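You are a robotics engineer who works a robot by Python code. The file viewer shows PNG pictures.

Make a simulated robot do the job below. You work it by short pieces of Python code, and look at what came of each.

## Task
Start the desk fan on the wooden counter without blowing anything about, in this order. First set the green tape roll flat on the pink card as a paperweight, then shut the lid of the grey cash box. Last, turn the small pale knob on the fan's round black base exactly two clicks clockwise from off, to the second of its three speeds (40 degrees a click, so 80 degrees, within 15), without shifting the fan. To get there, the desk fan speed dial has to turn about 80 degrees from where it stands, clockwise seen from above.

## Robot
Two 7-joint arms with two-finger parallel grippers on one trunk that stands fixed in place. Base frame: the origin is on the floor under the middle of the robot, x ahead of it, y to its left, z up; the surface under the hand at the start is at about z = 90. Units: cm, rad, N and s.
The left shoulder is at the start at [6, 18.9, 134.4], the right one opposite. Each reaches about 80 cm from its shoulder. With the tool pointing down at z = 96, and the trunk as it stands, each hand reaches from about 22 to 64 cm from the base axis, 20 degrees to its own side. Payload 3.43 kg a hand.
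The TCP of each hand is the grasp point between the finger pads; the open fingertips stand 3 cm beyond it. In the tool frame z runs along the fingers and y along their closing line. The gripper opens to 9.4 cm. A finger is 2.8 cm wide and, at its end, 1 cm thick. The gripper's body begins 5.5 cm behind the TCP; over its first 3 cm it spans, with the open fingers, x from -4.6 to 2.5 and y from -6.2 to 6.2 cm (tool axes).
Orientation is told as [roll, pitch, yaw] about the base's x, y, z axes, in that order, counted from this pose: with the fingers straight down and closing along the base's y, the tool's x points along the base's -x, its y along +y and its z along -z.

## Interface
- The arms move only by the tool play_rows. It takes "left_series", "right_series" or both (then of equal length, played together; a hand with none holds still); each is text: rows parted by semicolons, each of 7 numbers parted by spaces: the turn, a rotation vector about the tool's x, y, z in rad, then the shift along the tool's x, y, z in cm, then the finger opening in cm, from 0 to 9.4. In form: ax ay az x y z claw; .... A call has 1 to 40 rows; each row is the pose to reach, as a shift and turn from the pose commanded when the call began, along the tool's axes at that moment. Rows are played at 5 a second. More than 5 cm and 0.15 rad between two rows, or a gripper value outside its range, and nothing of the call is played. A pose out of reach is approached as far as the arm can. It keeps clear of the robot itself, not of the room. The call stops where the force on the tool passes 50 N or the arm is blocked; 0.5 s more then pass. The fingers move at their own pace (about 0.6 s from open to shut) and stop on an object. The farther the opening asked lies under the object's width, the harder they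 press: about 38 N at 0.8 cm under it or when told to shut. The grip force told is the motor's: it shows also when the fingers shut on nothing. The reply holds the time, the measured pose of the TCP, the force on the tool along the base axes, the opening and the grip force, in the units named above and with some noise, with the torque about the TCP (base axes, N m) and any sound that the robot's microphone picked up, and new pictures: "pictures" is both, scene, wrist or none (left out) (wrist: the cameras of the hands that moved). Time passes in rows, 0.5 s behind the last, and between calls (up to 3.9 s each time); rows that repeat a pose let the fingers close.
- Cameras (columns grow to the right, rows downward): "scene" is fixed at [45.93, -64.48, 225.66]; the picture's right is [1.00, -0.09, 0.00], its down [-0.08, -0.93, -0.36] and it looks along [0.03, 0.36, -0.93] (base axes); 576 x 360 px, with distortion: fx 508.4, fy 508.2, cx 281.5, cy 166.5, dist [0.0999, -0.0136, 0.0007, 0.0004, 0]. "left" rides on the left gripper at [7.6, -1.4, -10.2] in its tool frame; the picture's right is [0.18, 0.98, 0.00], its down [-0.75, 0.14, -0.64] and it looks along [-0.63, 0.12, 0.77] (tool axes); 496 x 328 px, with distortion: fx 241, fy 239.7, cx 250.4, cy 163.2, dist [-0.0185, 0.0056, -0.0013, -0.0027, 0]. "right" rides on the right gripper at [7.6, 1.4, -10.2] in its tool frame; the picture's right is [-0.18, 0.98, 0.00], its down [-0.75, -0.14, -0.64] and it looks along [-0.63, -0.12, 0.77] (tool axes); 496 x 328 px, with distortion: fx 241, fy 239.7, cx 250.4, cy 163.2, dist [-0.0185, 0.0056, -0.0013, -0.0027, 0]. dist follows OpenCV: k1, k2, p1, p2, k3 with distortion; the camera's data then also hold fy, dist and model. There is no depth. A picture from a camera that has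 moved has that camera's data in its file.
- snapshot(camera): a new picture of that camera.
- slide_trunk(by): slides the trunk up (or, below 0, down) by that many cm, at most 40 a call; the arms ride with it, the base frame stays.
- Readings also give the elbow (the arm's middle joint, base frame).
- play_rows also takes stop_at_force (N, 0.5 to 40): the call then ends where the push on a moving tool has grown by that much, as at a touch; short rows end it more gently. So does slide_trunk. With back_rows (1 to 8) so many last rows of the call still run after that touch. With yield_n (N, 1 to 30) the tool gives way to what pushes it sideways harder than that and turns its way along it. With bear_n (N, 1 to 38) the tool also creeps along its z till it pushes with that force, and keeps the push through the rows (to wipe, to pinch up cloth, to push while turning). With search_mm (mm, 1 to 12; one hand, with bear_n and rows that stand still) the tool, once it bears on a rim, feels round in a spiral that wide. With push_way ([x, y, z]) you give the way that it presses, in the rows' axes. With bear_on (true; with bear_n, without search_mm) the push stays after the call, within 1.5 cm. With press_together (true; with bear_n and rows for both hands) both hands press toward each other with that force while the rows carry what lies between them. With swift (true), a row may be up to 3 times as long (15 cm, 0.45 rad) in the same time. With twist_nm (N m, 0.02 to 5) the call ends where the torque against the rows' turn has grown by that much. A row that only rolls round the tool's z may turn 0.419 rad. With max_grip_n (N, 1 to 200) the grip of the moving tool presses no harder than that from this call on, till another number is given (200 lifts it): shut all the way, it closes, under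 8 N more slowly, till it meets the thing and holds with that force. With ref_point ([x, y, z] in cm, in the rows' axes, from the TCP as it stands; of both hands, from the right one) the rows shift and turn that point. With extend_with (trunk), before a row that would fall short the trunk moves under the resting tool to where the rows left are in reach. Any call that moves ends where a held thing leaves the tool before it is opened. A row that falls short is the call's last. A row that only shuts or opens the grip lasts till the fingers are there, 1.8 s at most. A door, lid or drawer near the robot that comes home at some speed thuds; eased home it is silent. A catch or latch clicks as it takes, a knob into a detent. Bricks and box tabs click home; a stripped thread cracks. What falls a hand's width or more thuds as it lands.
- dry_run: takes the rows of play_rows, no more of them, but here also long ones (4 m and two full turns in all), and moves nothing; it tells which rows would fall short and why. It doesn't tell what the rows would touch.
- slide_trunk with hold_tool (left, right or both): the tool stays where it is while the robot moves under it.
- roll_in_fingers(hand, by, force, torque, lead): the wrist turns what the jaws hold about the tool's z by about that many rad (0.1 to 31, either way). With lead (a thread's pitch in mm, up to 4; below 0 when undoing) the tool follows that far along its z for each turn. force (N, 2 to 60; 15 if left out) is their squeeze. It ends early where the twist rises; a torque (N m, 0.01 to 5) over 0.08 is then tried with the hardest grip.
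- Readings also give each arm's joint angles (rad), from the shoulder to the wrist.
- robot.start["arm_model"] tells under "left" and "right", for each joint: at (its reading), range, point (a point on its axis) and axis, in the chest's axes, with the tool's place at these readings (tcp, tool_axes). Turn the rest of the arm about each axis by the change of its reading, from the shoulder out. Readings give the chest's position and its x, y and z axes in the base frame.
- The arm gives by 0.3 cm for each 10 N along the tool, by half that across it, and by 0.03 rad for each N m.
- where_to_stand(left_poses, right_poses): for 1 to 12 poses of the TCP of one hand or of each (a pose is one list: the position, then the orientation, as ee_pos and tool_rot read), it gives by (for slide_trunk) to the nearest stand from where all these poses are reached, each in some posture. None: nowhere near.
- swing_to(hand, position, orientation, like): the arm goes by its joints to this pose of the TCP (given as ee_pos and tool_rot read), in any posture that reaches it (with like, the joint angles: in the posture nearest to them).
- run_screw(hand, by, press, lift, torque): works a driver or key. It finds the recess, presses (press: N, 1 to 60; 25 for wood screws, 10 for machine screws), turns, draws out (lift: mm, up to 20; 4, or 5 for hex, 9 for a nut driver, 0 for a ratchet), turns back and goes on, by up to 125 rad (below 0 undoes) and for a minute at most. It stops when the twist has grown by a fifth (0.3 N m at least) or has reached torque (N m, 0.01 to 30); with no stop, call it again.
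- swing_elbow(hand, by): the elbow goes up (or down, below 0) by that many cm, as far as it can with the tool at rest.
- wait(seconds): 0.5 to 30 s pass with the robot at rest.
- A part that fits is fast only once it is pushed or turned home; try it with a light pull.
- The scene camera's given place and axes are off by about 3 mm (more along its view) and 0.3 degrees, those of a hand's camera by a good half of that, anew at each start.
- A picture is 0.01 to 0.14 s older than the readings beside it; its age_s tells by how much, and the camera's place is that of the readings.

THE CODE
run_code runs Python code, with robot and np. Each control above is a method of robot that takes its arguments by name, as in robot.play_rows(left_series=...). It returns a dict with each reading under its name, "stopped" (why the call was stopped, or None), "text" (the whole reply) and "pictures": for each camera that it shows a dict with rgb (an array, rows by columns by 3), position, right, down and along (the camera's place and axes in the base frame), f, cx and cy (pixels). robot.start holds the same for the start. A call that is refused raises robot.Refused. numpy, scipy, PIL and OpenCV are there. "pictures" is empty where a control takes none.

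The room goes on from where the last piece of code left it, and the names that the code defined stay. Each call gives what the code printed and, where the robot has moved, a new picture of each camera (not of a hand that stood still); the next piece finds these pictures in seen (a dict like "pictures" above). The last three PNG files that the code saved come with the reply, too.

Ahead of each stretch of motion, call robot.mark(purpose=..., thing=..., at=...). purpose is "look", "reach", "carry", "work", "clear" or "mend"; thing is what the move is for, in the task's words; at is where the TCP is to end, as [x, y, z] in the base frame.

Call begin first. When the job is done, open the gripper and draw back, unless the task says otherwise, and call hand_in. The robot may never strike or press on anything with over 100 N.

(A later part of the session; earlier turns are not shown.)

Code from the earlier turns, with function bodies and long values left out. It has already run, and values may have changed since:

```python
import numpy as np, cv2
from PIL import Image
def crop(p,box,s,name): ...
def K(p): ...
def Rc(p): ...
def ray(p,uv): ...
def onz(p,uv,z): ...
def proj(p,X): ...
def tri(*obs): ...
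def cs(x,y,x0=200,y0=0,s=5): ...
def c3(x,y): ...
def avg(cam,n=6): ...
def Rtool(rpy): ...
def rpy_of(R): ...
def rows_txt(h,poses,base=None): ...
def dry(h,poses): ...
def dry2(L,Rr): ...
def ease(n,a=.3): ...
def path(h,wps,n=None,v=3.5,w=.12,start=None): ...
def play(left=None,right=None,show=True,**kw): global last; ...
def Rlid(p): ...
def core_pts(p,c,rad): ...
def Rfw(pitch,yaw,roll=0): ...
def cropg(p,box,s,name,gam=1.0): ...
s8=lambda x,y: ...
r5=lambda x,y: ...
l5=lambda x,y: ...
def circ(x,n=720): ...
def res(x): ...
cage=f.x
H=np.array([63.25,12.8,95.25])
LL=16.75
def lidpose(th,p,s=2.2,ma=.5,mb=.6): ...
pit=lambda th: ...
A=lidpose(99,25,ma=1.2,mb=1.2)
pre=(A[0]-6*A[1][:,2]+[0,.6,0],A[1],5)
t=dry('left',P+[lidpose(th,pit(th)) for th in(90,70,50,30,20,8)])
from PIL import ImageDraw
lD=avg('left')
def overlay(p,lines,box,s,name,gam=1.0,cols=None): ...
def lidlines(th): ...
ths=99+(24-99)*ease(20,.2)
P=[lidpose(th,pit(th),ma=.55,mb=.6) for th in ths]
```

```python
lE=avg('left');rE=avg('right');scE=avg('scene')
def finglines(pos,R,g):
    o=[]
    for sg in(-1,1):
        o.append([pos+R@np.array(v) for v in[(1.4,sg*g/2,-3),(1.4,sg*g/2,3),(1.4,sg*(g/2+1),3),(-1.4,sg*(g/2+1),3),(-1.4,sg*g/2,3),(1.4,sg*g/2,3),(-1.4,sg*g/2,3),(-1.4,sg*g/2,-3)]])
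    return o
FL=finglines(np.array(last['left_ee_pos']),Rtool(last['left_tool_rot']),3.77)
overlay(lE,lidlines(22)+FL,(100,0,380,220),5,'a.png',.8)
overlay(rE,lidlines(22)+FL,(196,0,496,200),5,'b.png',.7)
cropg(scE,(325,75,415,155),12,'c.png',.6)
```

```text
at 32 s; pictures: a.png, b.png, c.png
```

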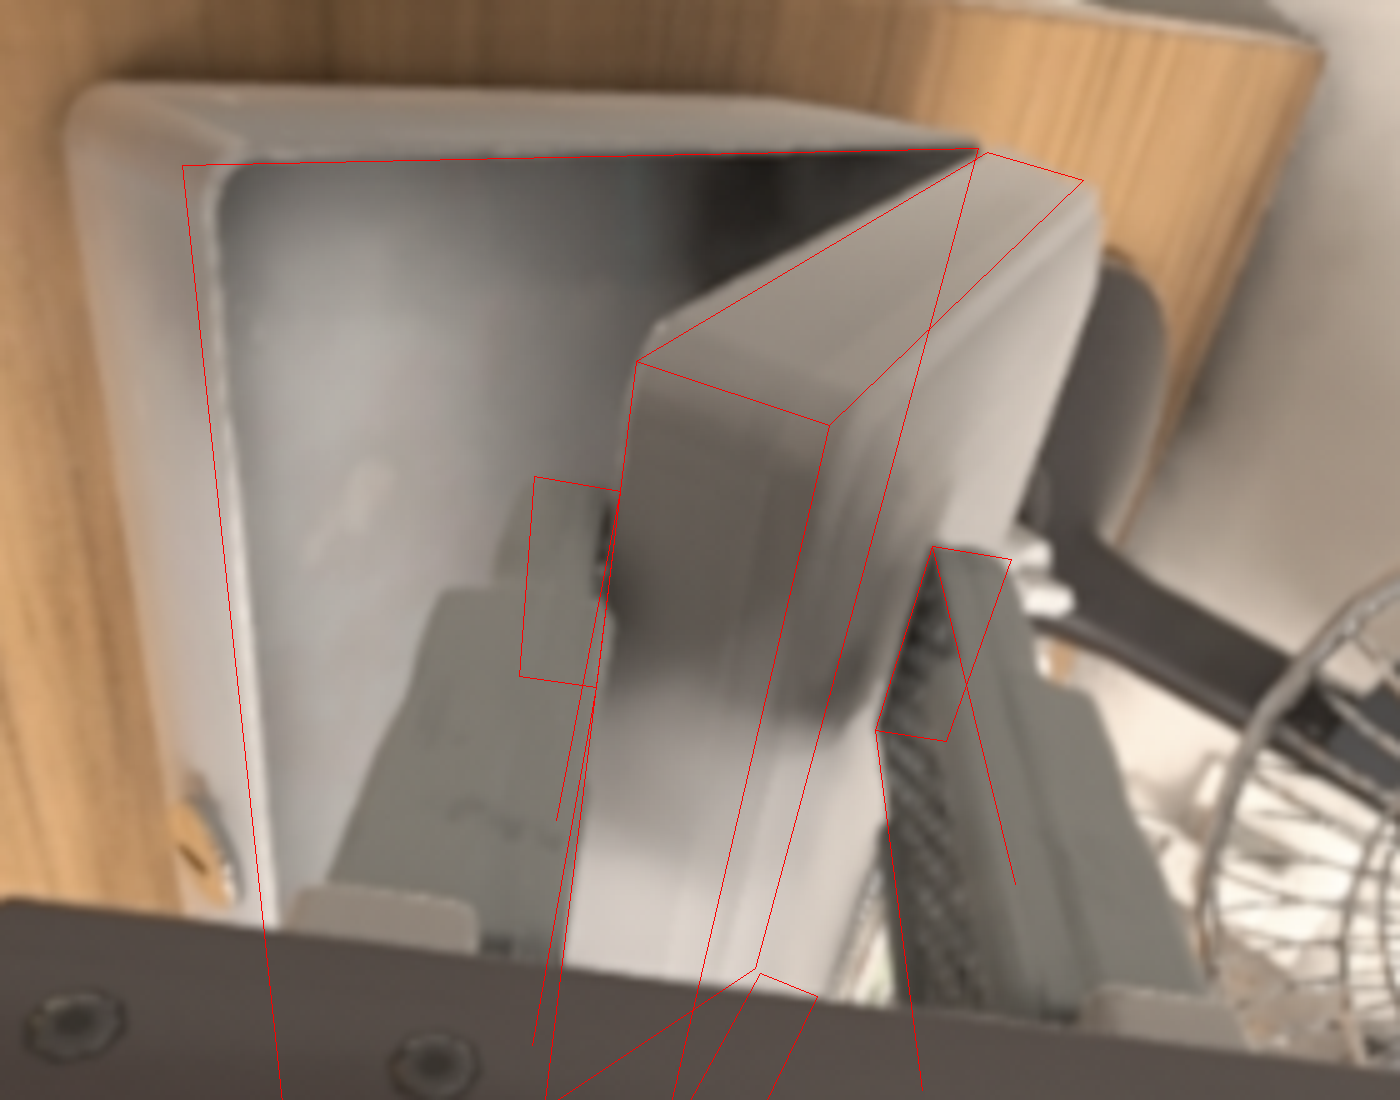

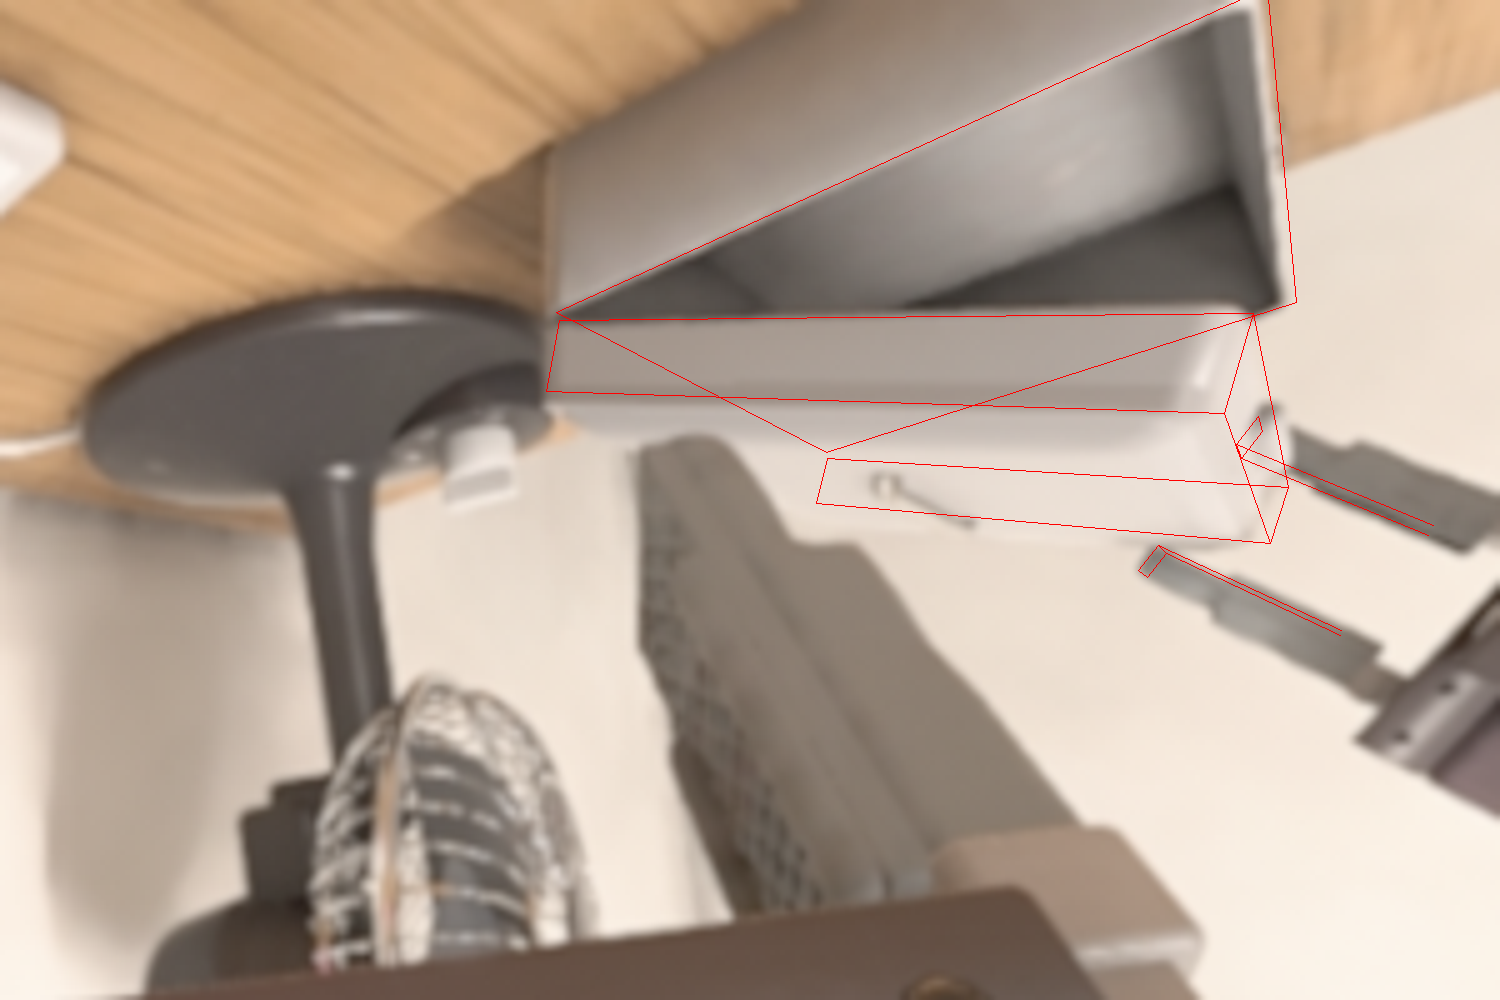

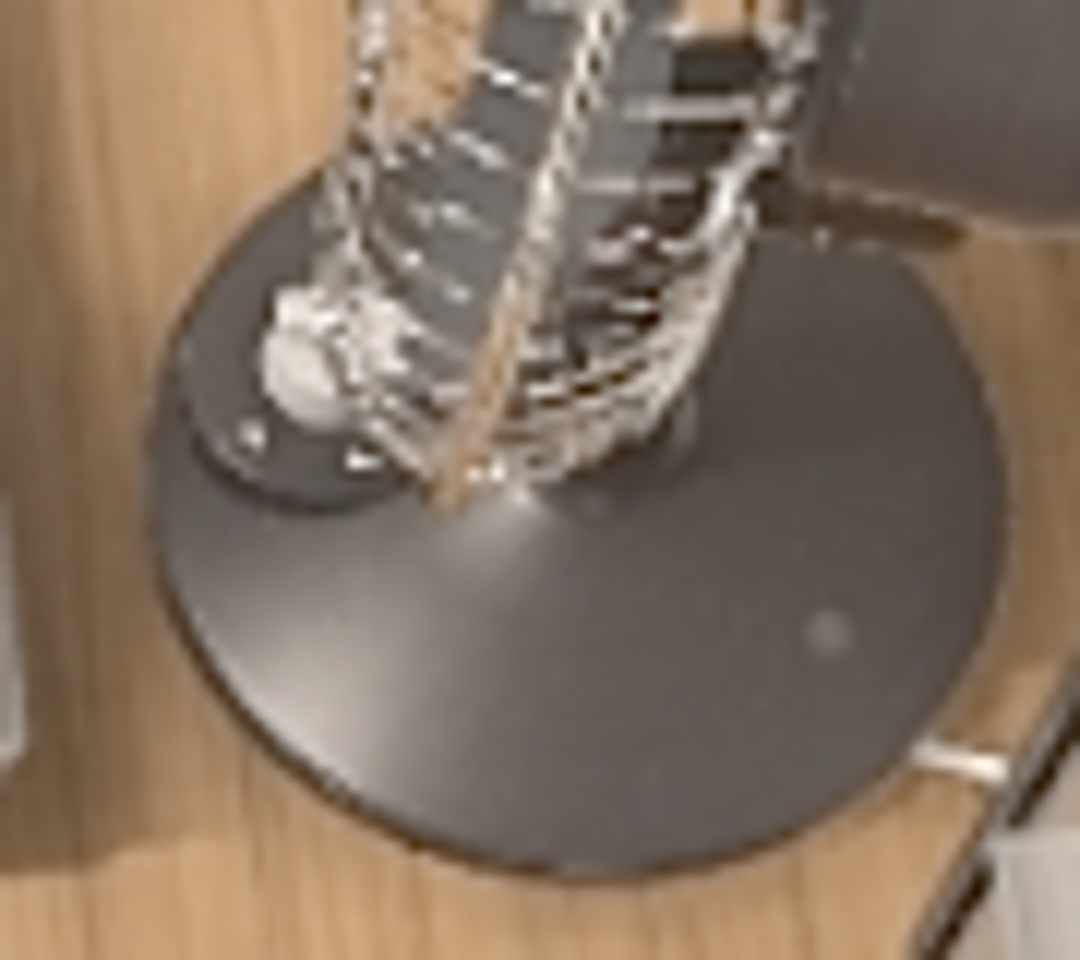

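```python
def epose(ex,ez,p,g):
    q=np.radians(p);z=np.array([np.sin(q),0,-np.cos(q)]);n=np.array([np.cos(q),0,np.sin(q)])
    return (np.array([ex,12.8,ez])-3*z+g/2*n,Rlid(p),g)
P=[epose(*a) for a in[(48.75,100.0,47.5,4.1),(48.5,99.2,47.5,4.45),(48.25,98.3,47.5,4.8),(48.05,97.5,47.5,4.8),(47.88,96.85,47.5,4.8),(47.7,96.35,47.5,4.8),(47.5,95.98,47.5,4.8),(47.32,95.72,47.5,4.8),(47.15,95.52,47.5,4.8),(47.0,95.36,47.5,4.8),(46.85,95.22,47.5,4.8),(46.65,95.08,47.5,4.8),(46.4,95.0,47.5,4.8),(46.0,95.0,47.5,4.8),(45.5,95.2,47.5,4.8)]]
t=dry('left',P);print(t)
if 'every row' in t: r=play(left=P,stop_at_force=8)
```

```text
every row is in reach
time_s: 35.1
left_ee_pos: [46.85, 12.83, 99.78]
left_tool_rot: [0.832, 0.005, -1.569]
left_contact_force: [-0.1, -0.1, 2.0]
left_wrist_torque: [-0.03, 0.01, 0.02]
left_grip_width: 4.77
left_grasp_force: 0.0
left_joint angles: [-0.232, 0.346, 1.644, 0.995, -2.866, 0.684, 1.51]
left_elbow: [24.31, 14.88, 139.62]
right_ee_pos: [55.98, -31.13, 109.03]
right_tool_rot: [-0.001, -0.841, 0.96]
right_contact_force: [0.1, 0.5, 0.0]
right_wrist_torque: [-0.01, -0.02, -0.02]
right_grip_width: 8.93
right_grasp_force: 0.2
right_joint angles: [0.539, 0.962, 0.44, 1.119, 1.14, 0.958, -2.358]
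right_elbow: [30.98, -33.95, 142.8]
left joints allow a turn about the tool's z of: [4.363, -1.396]
trunk travel left (down, up): [-91.7, 7.3]
chest position: [0.18, -0.11, 134.46]
chest axes: [[1.0, -0.0001, -0.0015], [0.0001, 1.0, 0.0009], [0.0015, -0.0009, 1.0]]
stopped in row 10 (left hand): the force on the tool changed by as much as was asked; the commanded pose now lies on the row's line, as far along as the tool got
at 35 s; pictures: scene, left
```

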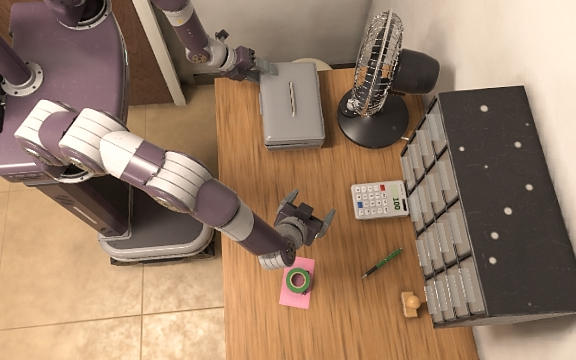

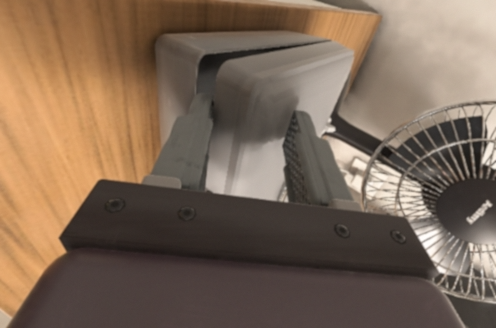

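```python
P=[epose(ex,ez,47.5,4.8) for ex,ez in[(47.3,95.96),(47.15,95.9),(47.0,95.82),(46.85,95.72),(46.7,95.62),(46.55,95.52),(46.35,95.44),(46.1,95.4),(45.7,95.5),(45.0,95.9)]]
t=dry('left',P);print(t)
if 'every row' in t: r=play(left=P,stop_at_force=8)
lF=avg('left');rF=avg('right');scF=avg('scene')
overlay(lF,lidlines(0),(100,0,400,220),5,'a.png',.8)
cropg(rF,(196,0,496,200),5,'b.png',.7)
```

```text
every row is in reach
time_s: 36.5
left_ee_pos: [46.79, 12.74, 99.88]
left_tool_rot: [0.838, 0.008, -1.565]
left_contact_force: [1.7, 2.0, 1.1]
left_wrist_torque: [0.05, -0.07, 0.05]
left_grip_width: 4.75
left_grasp_force: 0.0
left_joint angles: [-0.239, 0.344, 1.644, 0.998, -2.847, 0.689, 1.503]
left_elbow: [23.82, 14.31, 139.99]
right_ee_pos: [56.03, -31.05, 109.08]
right_tool_rot: [-0.001, -0.839, 0.957]
right_contact_force: [-0.2, -0.7, -0.3]
right_wrist_torque: [0.04, 0.01, 0.0]
right_grip_width: 8.93
right_grasp_force: 0.0
right_joint angles: [0.539, 0.962, 0.44, 1.121, 1.14, 0.958, -2.358]
right_elbow: [30.98, -33.95, 142.8]
left joints allow a turn about the tool's z of: [4.538, -1.396]
trunk travel left (down, up): [-91.7, 7.3]
chest position: [0.23, -0.06, 134.46]
chest axes: [[1.0, 0.0, -0.0019], [0.0, 1.0, 0.0005], [0.0019, -0.0005, 1.0]]
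stopped in row 5 (left hand): the force on the tool changed by as much as was asked; the commanded pose now lies on the row's line, as far along as the tool got
at 36 s; pictures: scene, a.png, b.png
```

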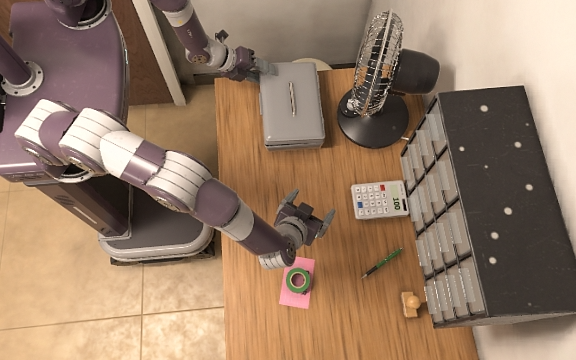

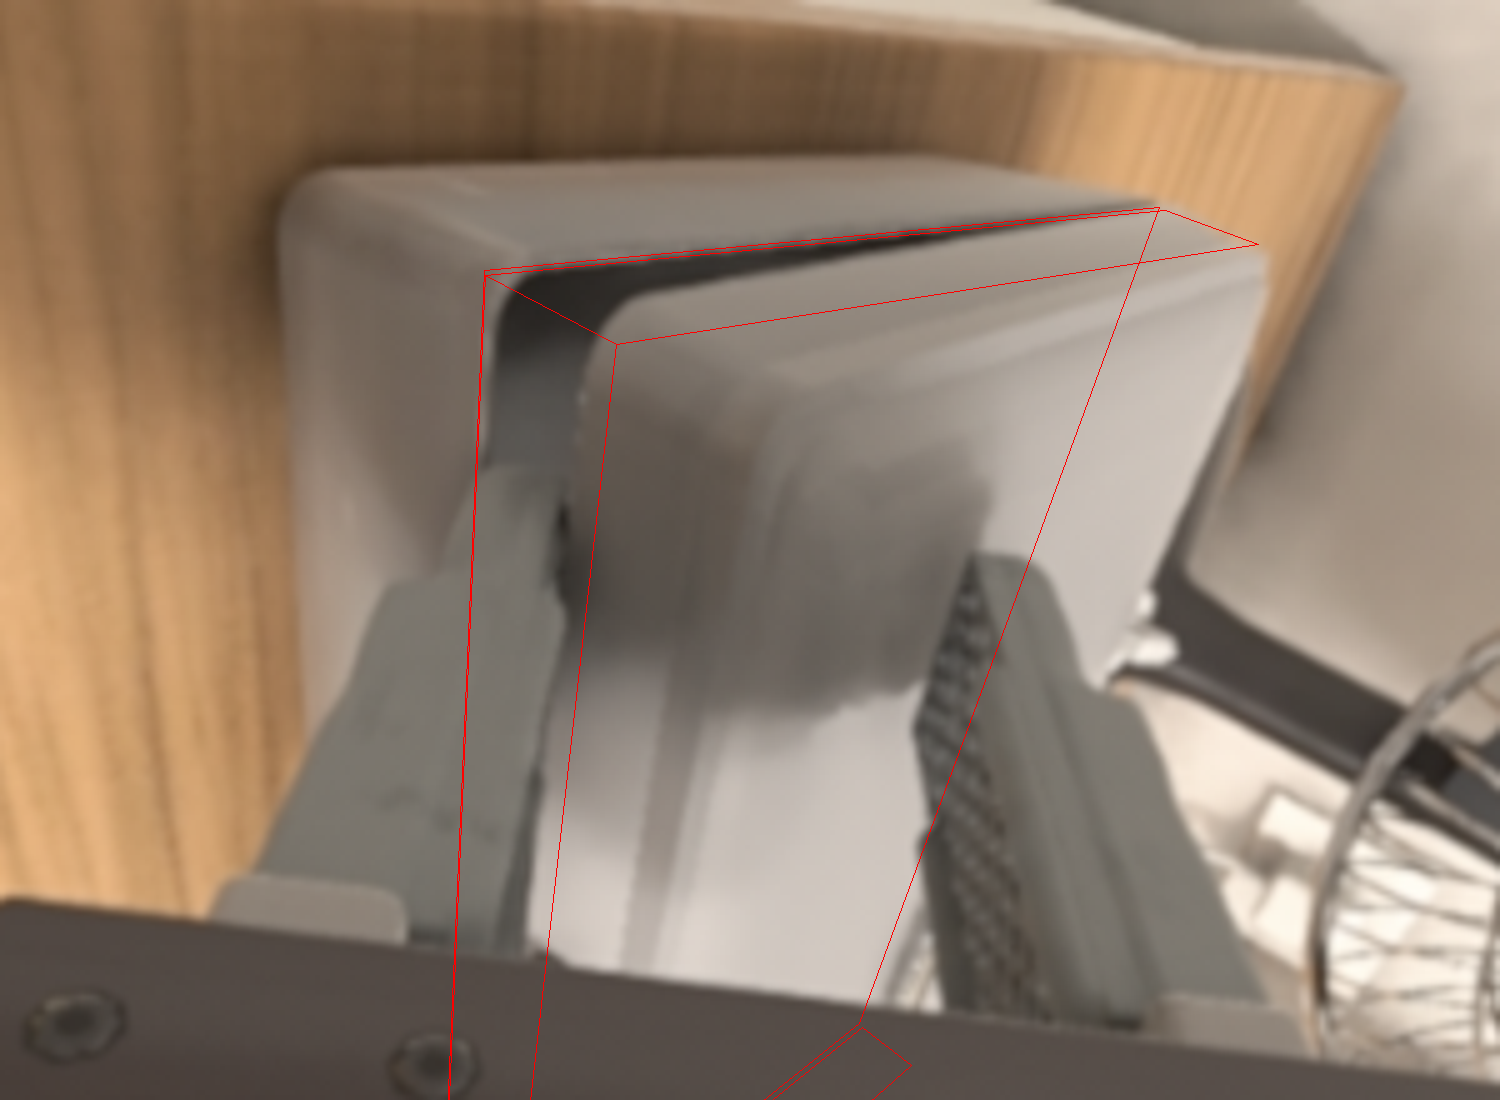

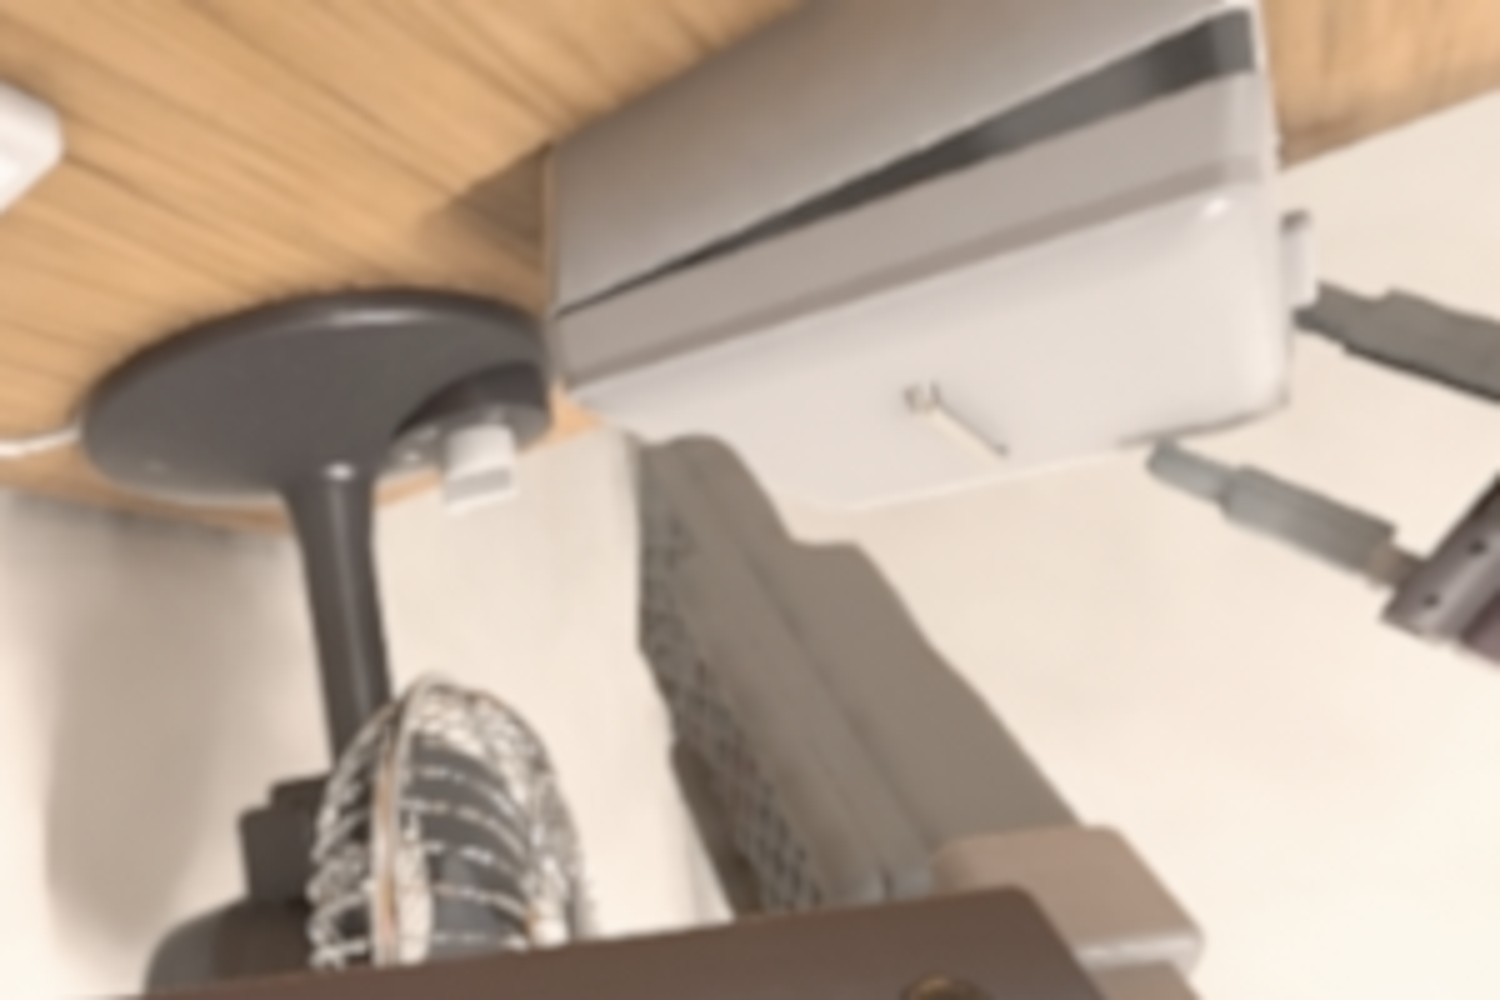

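```python
P=[epose(ex,ez,48,4.8) for ex,ez in[(47.3,96.35),(47.1,96.42),(46.92,96.35),(46.78,96.2),(46.66,96.05),(46.54,95.92),(46.4,95.8),(46.2,95.72),(45.9,95.7),(45.4,95.9)]]
t=dry('left',P);print(t)
if 'every row' in t: r=play(left=P,stop_at_force=8)
lF=avg('left');rF=avg('right');scF=avg('scene')
overlay(lF,lidlines(0),(100,0,400,220),5,'a.png',.8)
cropg(rF,(196,0,496,200),5,'b.png',.7)
```

```text
every row is in reach
time_s: 39.7
left_ee_pos: [44.64, 12.73, 99.61]
left_tool_rot: [0.833, 0.004, -1.567]
left_contact_force: [-0.1, 0.1, -0.1]
left_wrist_torque: [0.02, 0.01, 0.0]
left_grip_width: 4.79
left_grasp_force: 0.0
left_joint angles: [-0.26, 0.309, 1.681, 1.047, -2.845, 0.737, 1.524]
left_elbow: [23.3, 14.44, 139.97]
right_ee_pos: [56.04, -31.08, 109.07]
right_tool_rot: [-0.001, -0.841, 0.958]
right_contact_force: [-0.3, 0.0, 0.9]
right_wrist_torque: [0.0, -0.02, 0.01]
right_grip_width: 8.93
right_grasp_force: 0.1
right_joint angles: [0.539, 0.962, 0.44, 1.119, 1.14, 0.958, -2.358]
right_elbow: [31.0, -33.88, 143.15]
left joints allow a turn about the tool's z of: [4.538, -1.396]
trunk travel left (down, up): [-91.7, 7.3]
chest position: [0.22, -0.11, 134.46]
chest axes: [[1.0, 0.0, -0.0018], [0.0, 1.0, 0.0009], [0.0018, -0.0009, 1.0]]
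heard: click
at 40 s; pictures: scene, left, a.png, b.png
```

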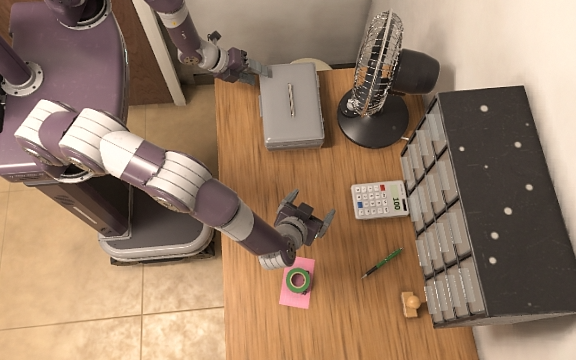

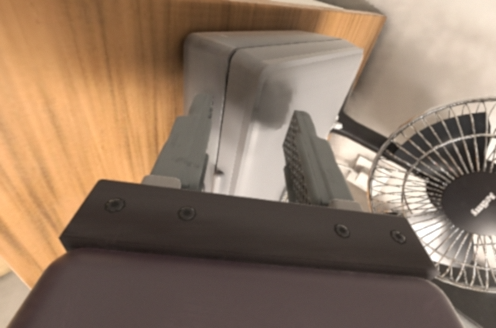

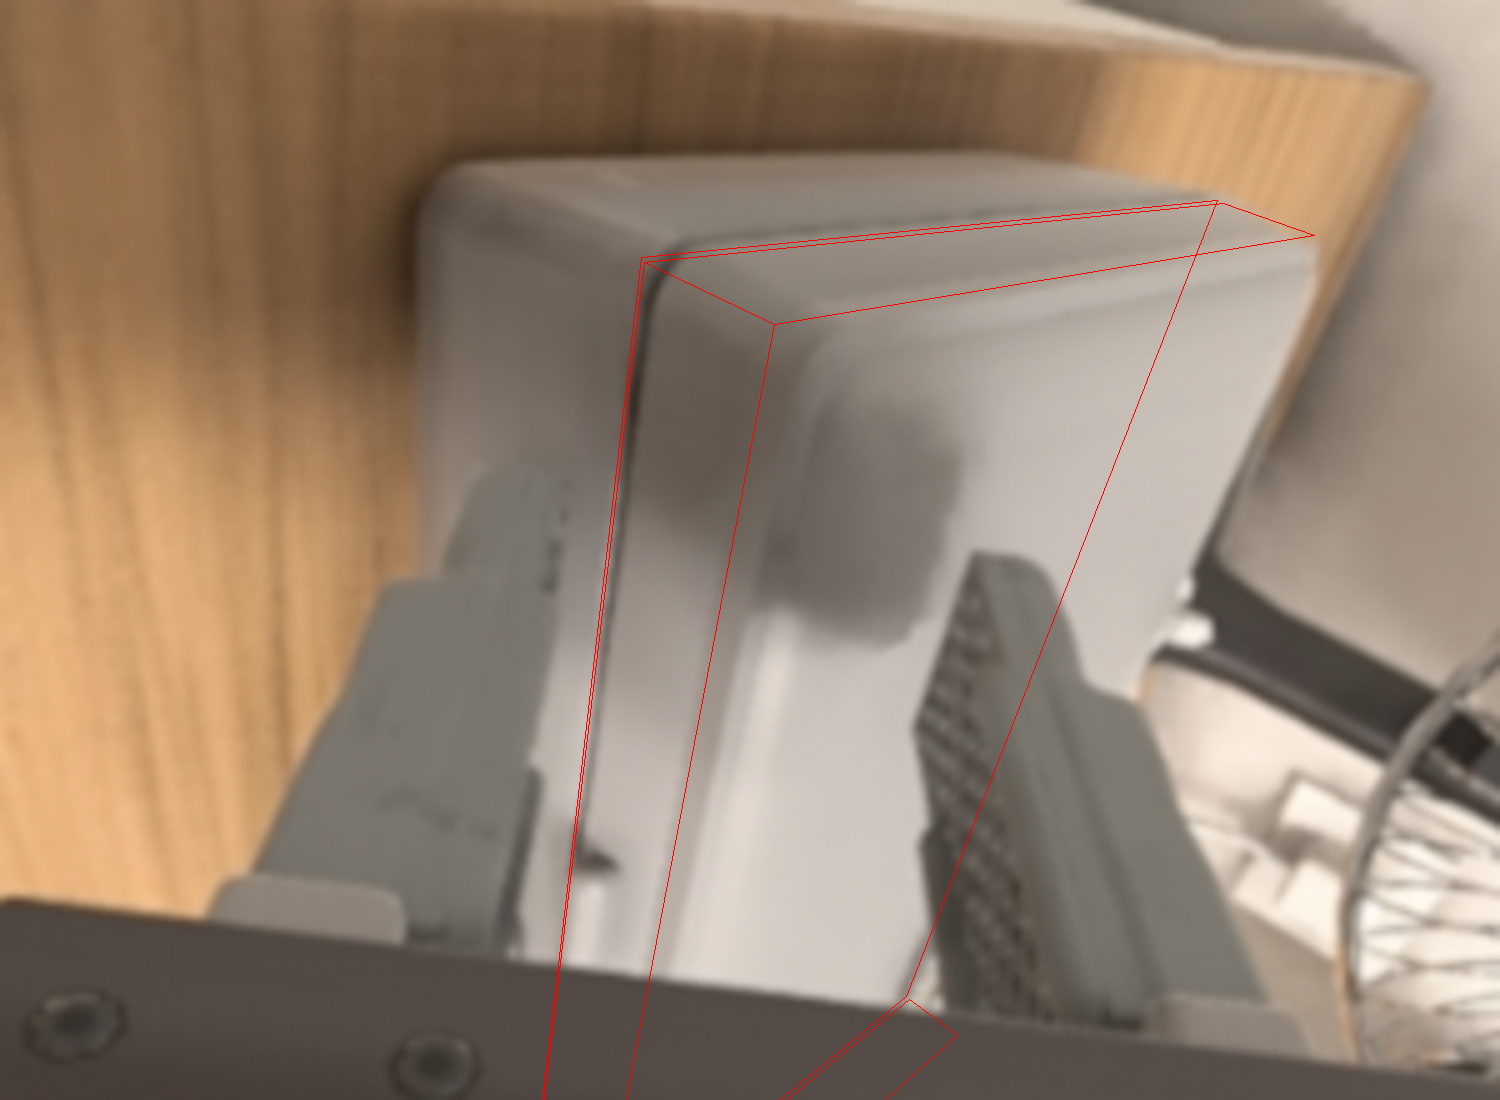

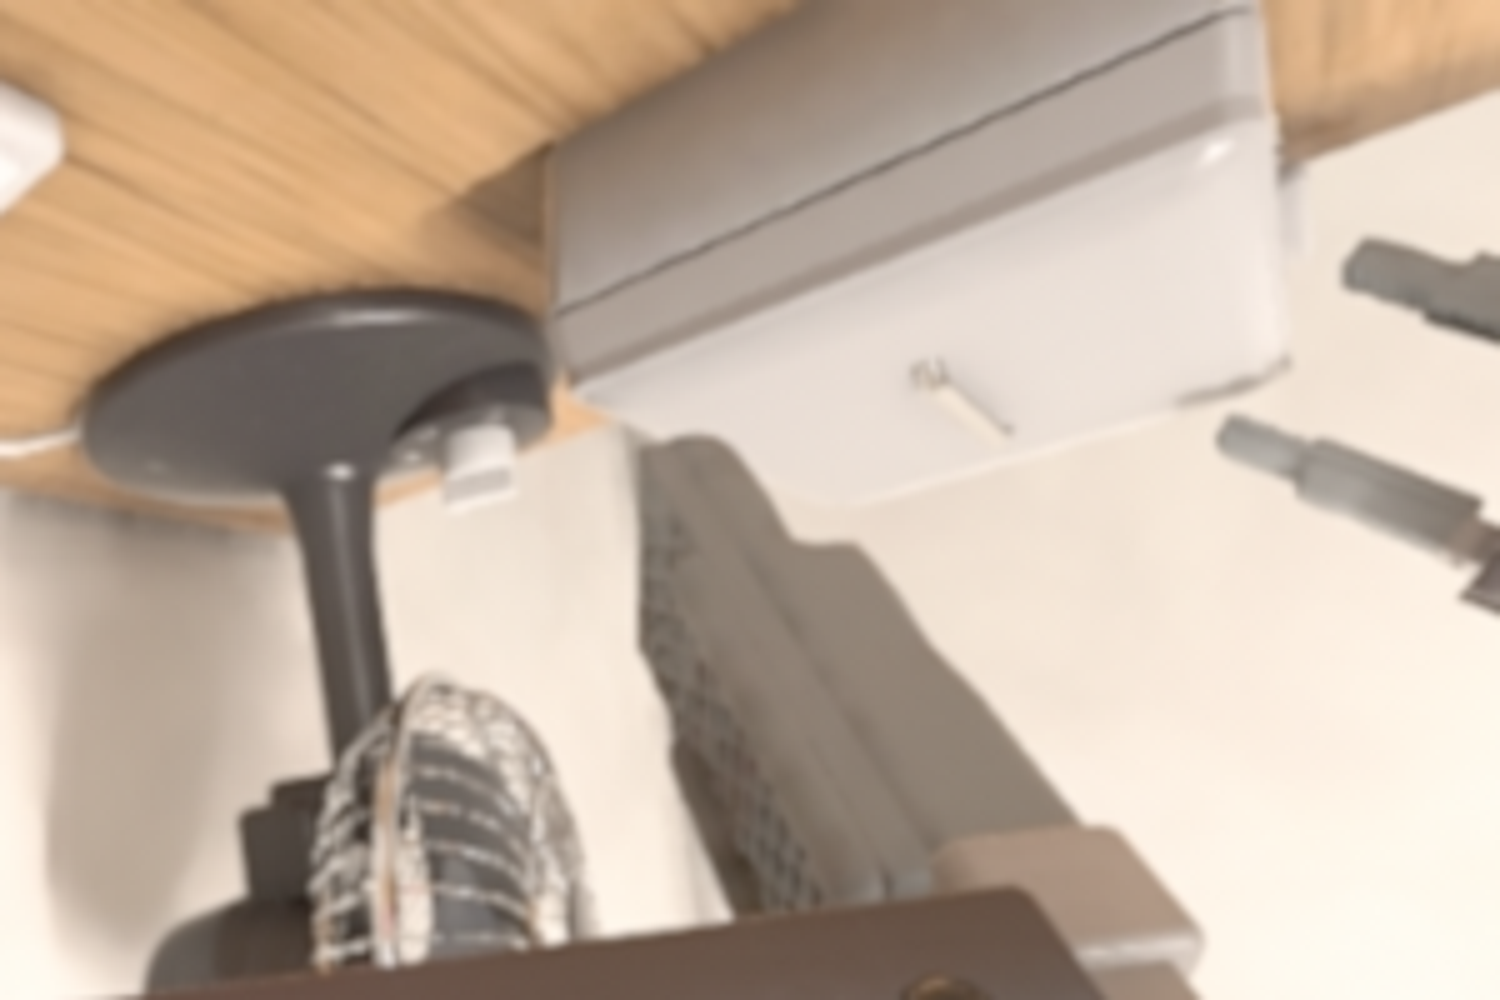

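```python
rF=avg('right',12);scF=avg('scene',12)
cropg(rF,(262,62,318,110),22,'a.png',.8)
cropg(scF,(335,85,371,121),28,'b.png',.9)
cropg(lE,(285,90,345,150),16,'c.png',1.0)
```

```text
at 40 s; pictures: a.png, b.png, c.png
```

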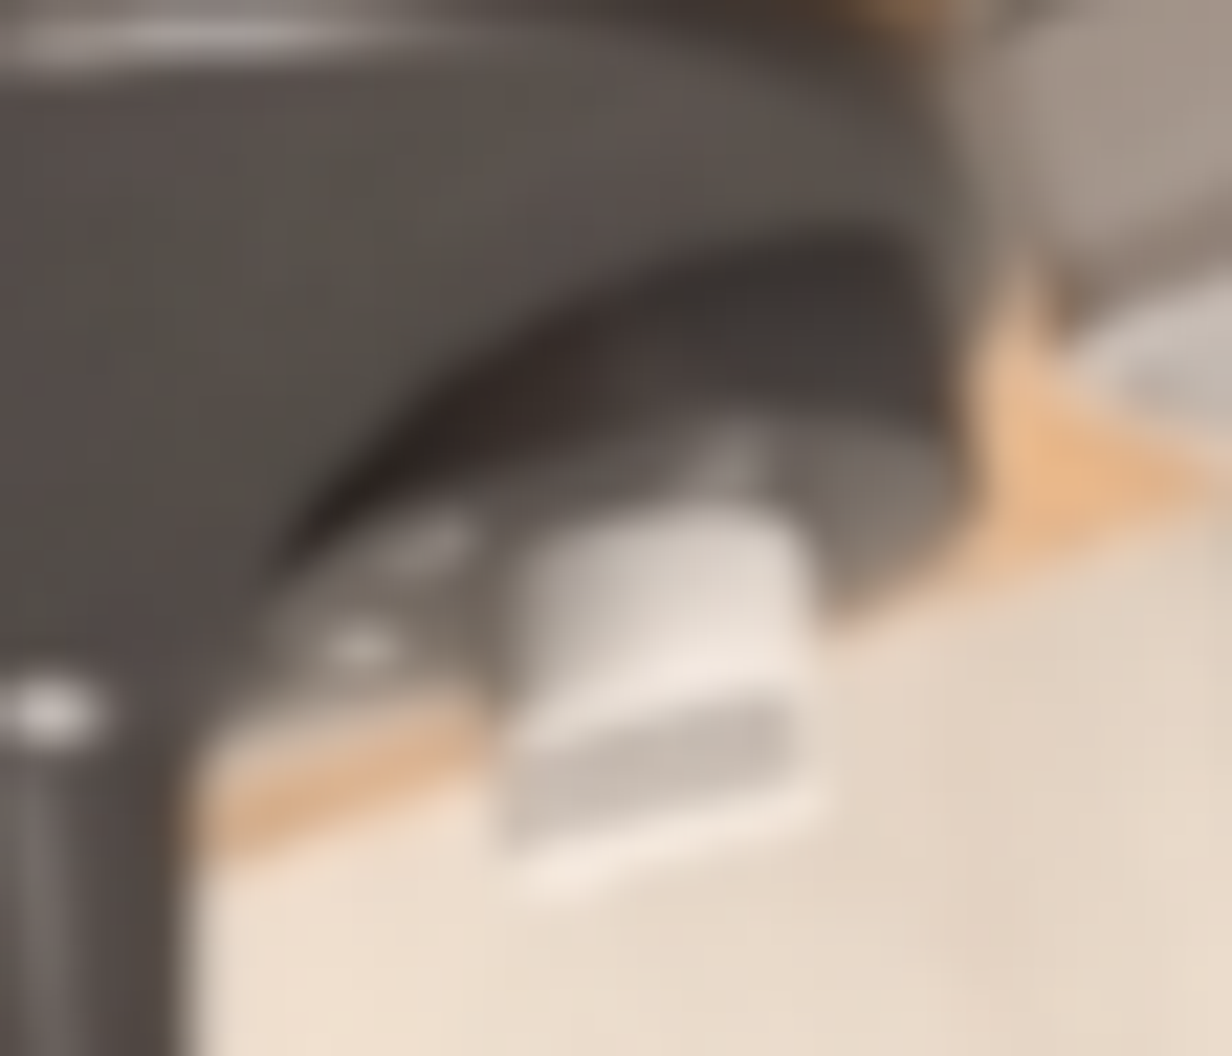

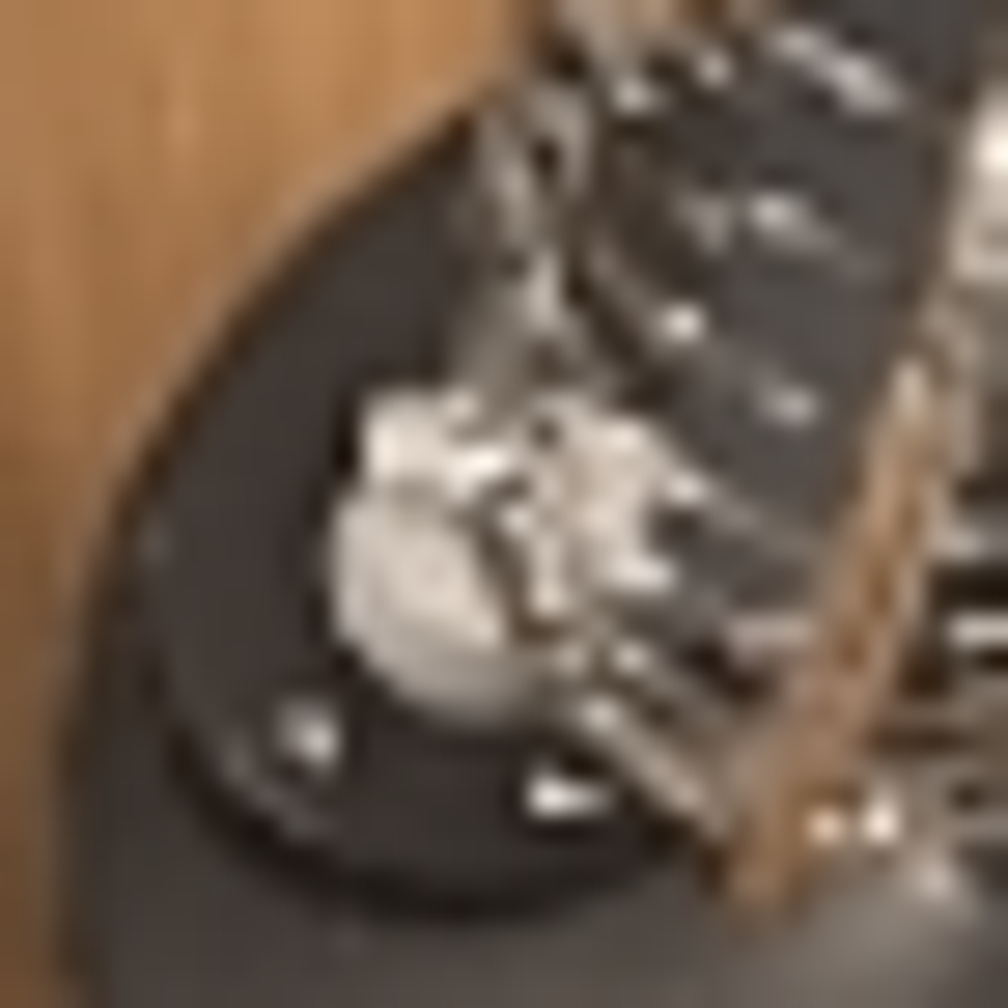

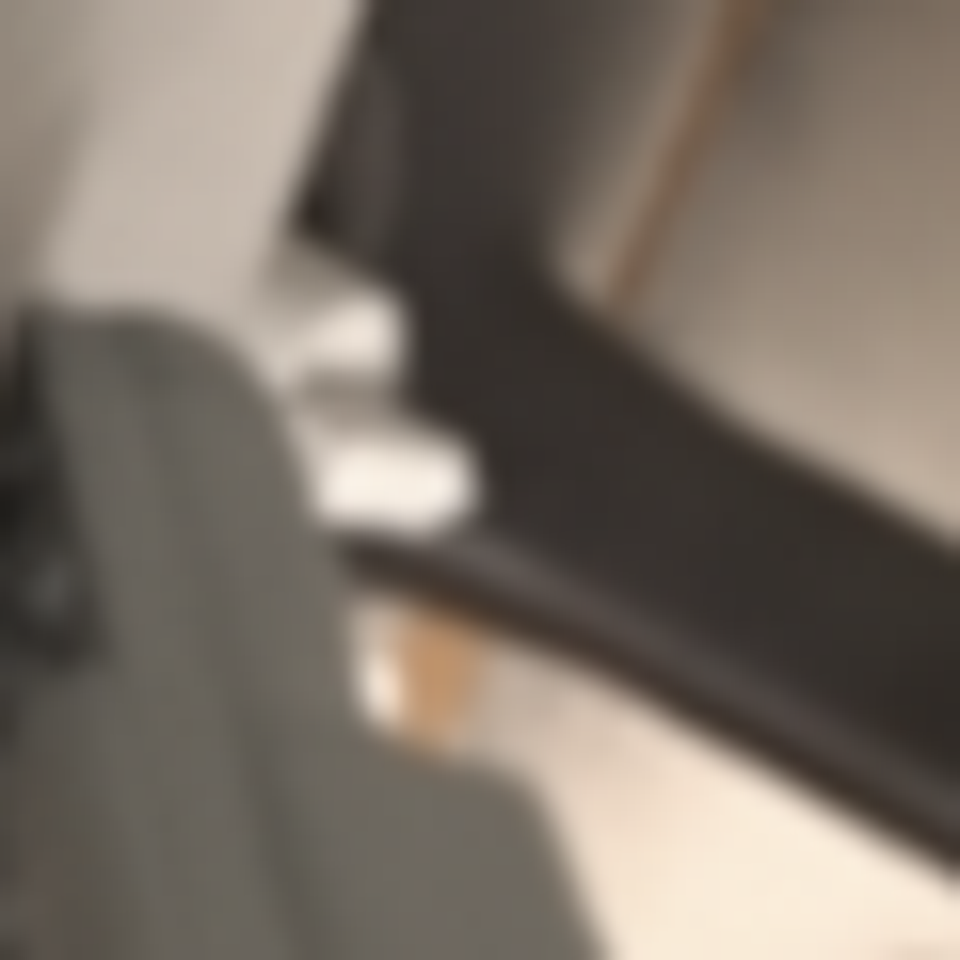

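```python
r22=lambda x,y:cs(x,y,262,62,22); s28=lambda x,y:cs(x,y,335,85,28); l16=lambda x,y:cs(x,y,285,90,16)
print('bar top centre',tri((rF,r22(665,850)),(lE,l16(395,485)),(scF,s28(510,465))))
print('mark a',tri((rF,r22(730,460)),(scF,s28(312,738))))
print('mark b',tri((rF,r22(425,545)),(scF,s28(560,797))))
def knoblines(c,ang,z0=93.4,z1=94.9,z2=96.0,r=1.6,bw=.42,rp=3.9):
    t=np.linspace(0,2*np.pi,49);ring=lambda rr,z:np.c_[c[0]+rr*np.cos(t),c[1]+rr*np.sin(t),z+0*t]
    a=np.radians(ang);e=np.array([np.cos(a),np.sin(a)]);f=np.array([-e[1],e[0]])
    Q=[np.array(c)+i*r*.95*e+j*bw*f for i,j in[(1,1),(1,-1),(-1,-1),(-1,1),(1,1)]]
    return [ring(rp,z0),ring(r,z0),ring(r,z1),[[*q,z1] for q in Q],[[*q,z2] for q in Q]]+[[[*q,z1],[*q,z2]] for q in Q[:4]]
KL=knoblines((72.9,3.5),-22)
overlay(rF,KL,(262,62,318,110),18,'a.png',.8)
overlay(scF,KL,(335,85,371,121),24,'b.png',.9)
overlay(lE,KL+[circ(cage)[::5]],(285,80,496,300),6,'c.png',1.0)
```

```text
bar top centre (array([72.77,  3.42, 96.14]), [0.45, 0.16, 0.39])
mark a (array([70.78,  1.88, 93.51]), [0.31, 0.31])
mark b (array([73.29,  0.82, 93.62]), [0.43, 0.43])
at 40 s; pictures: a.png, b.png, c.png
```

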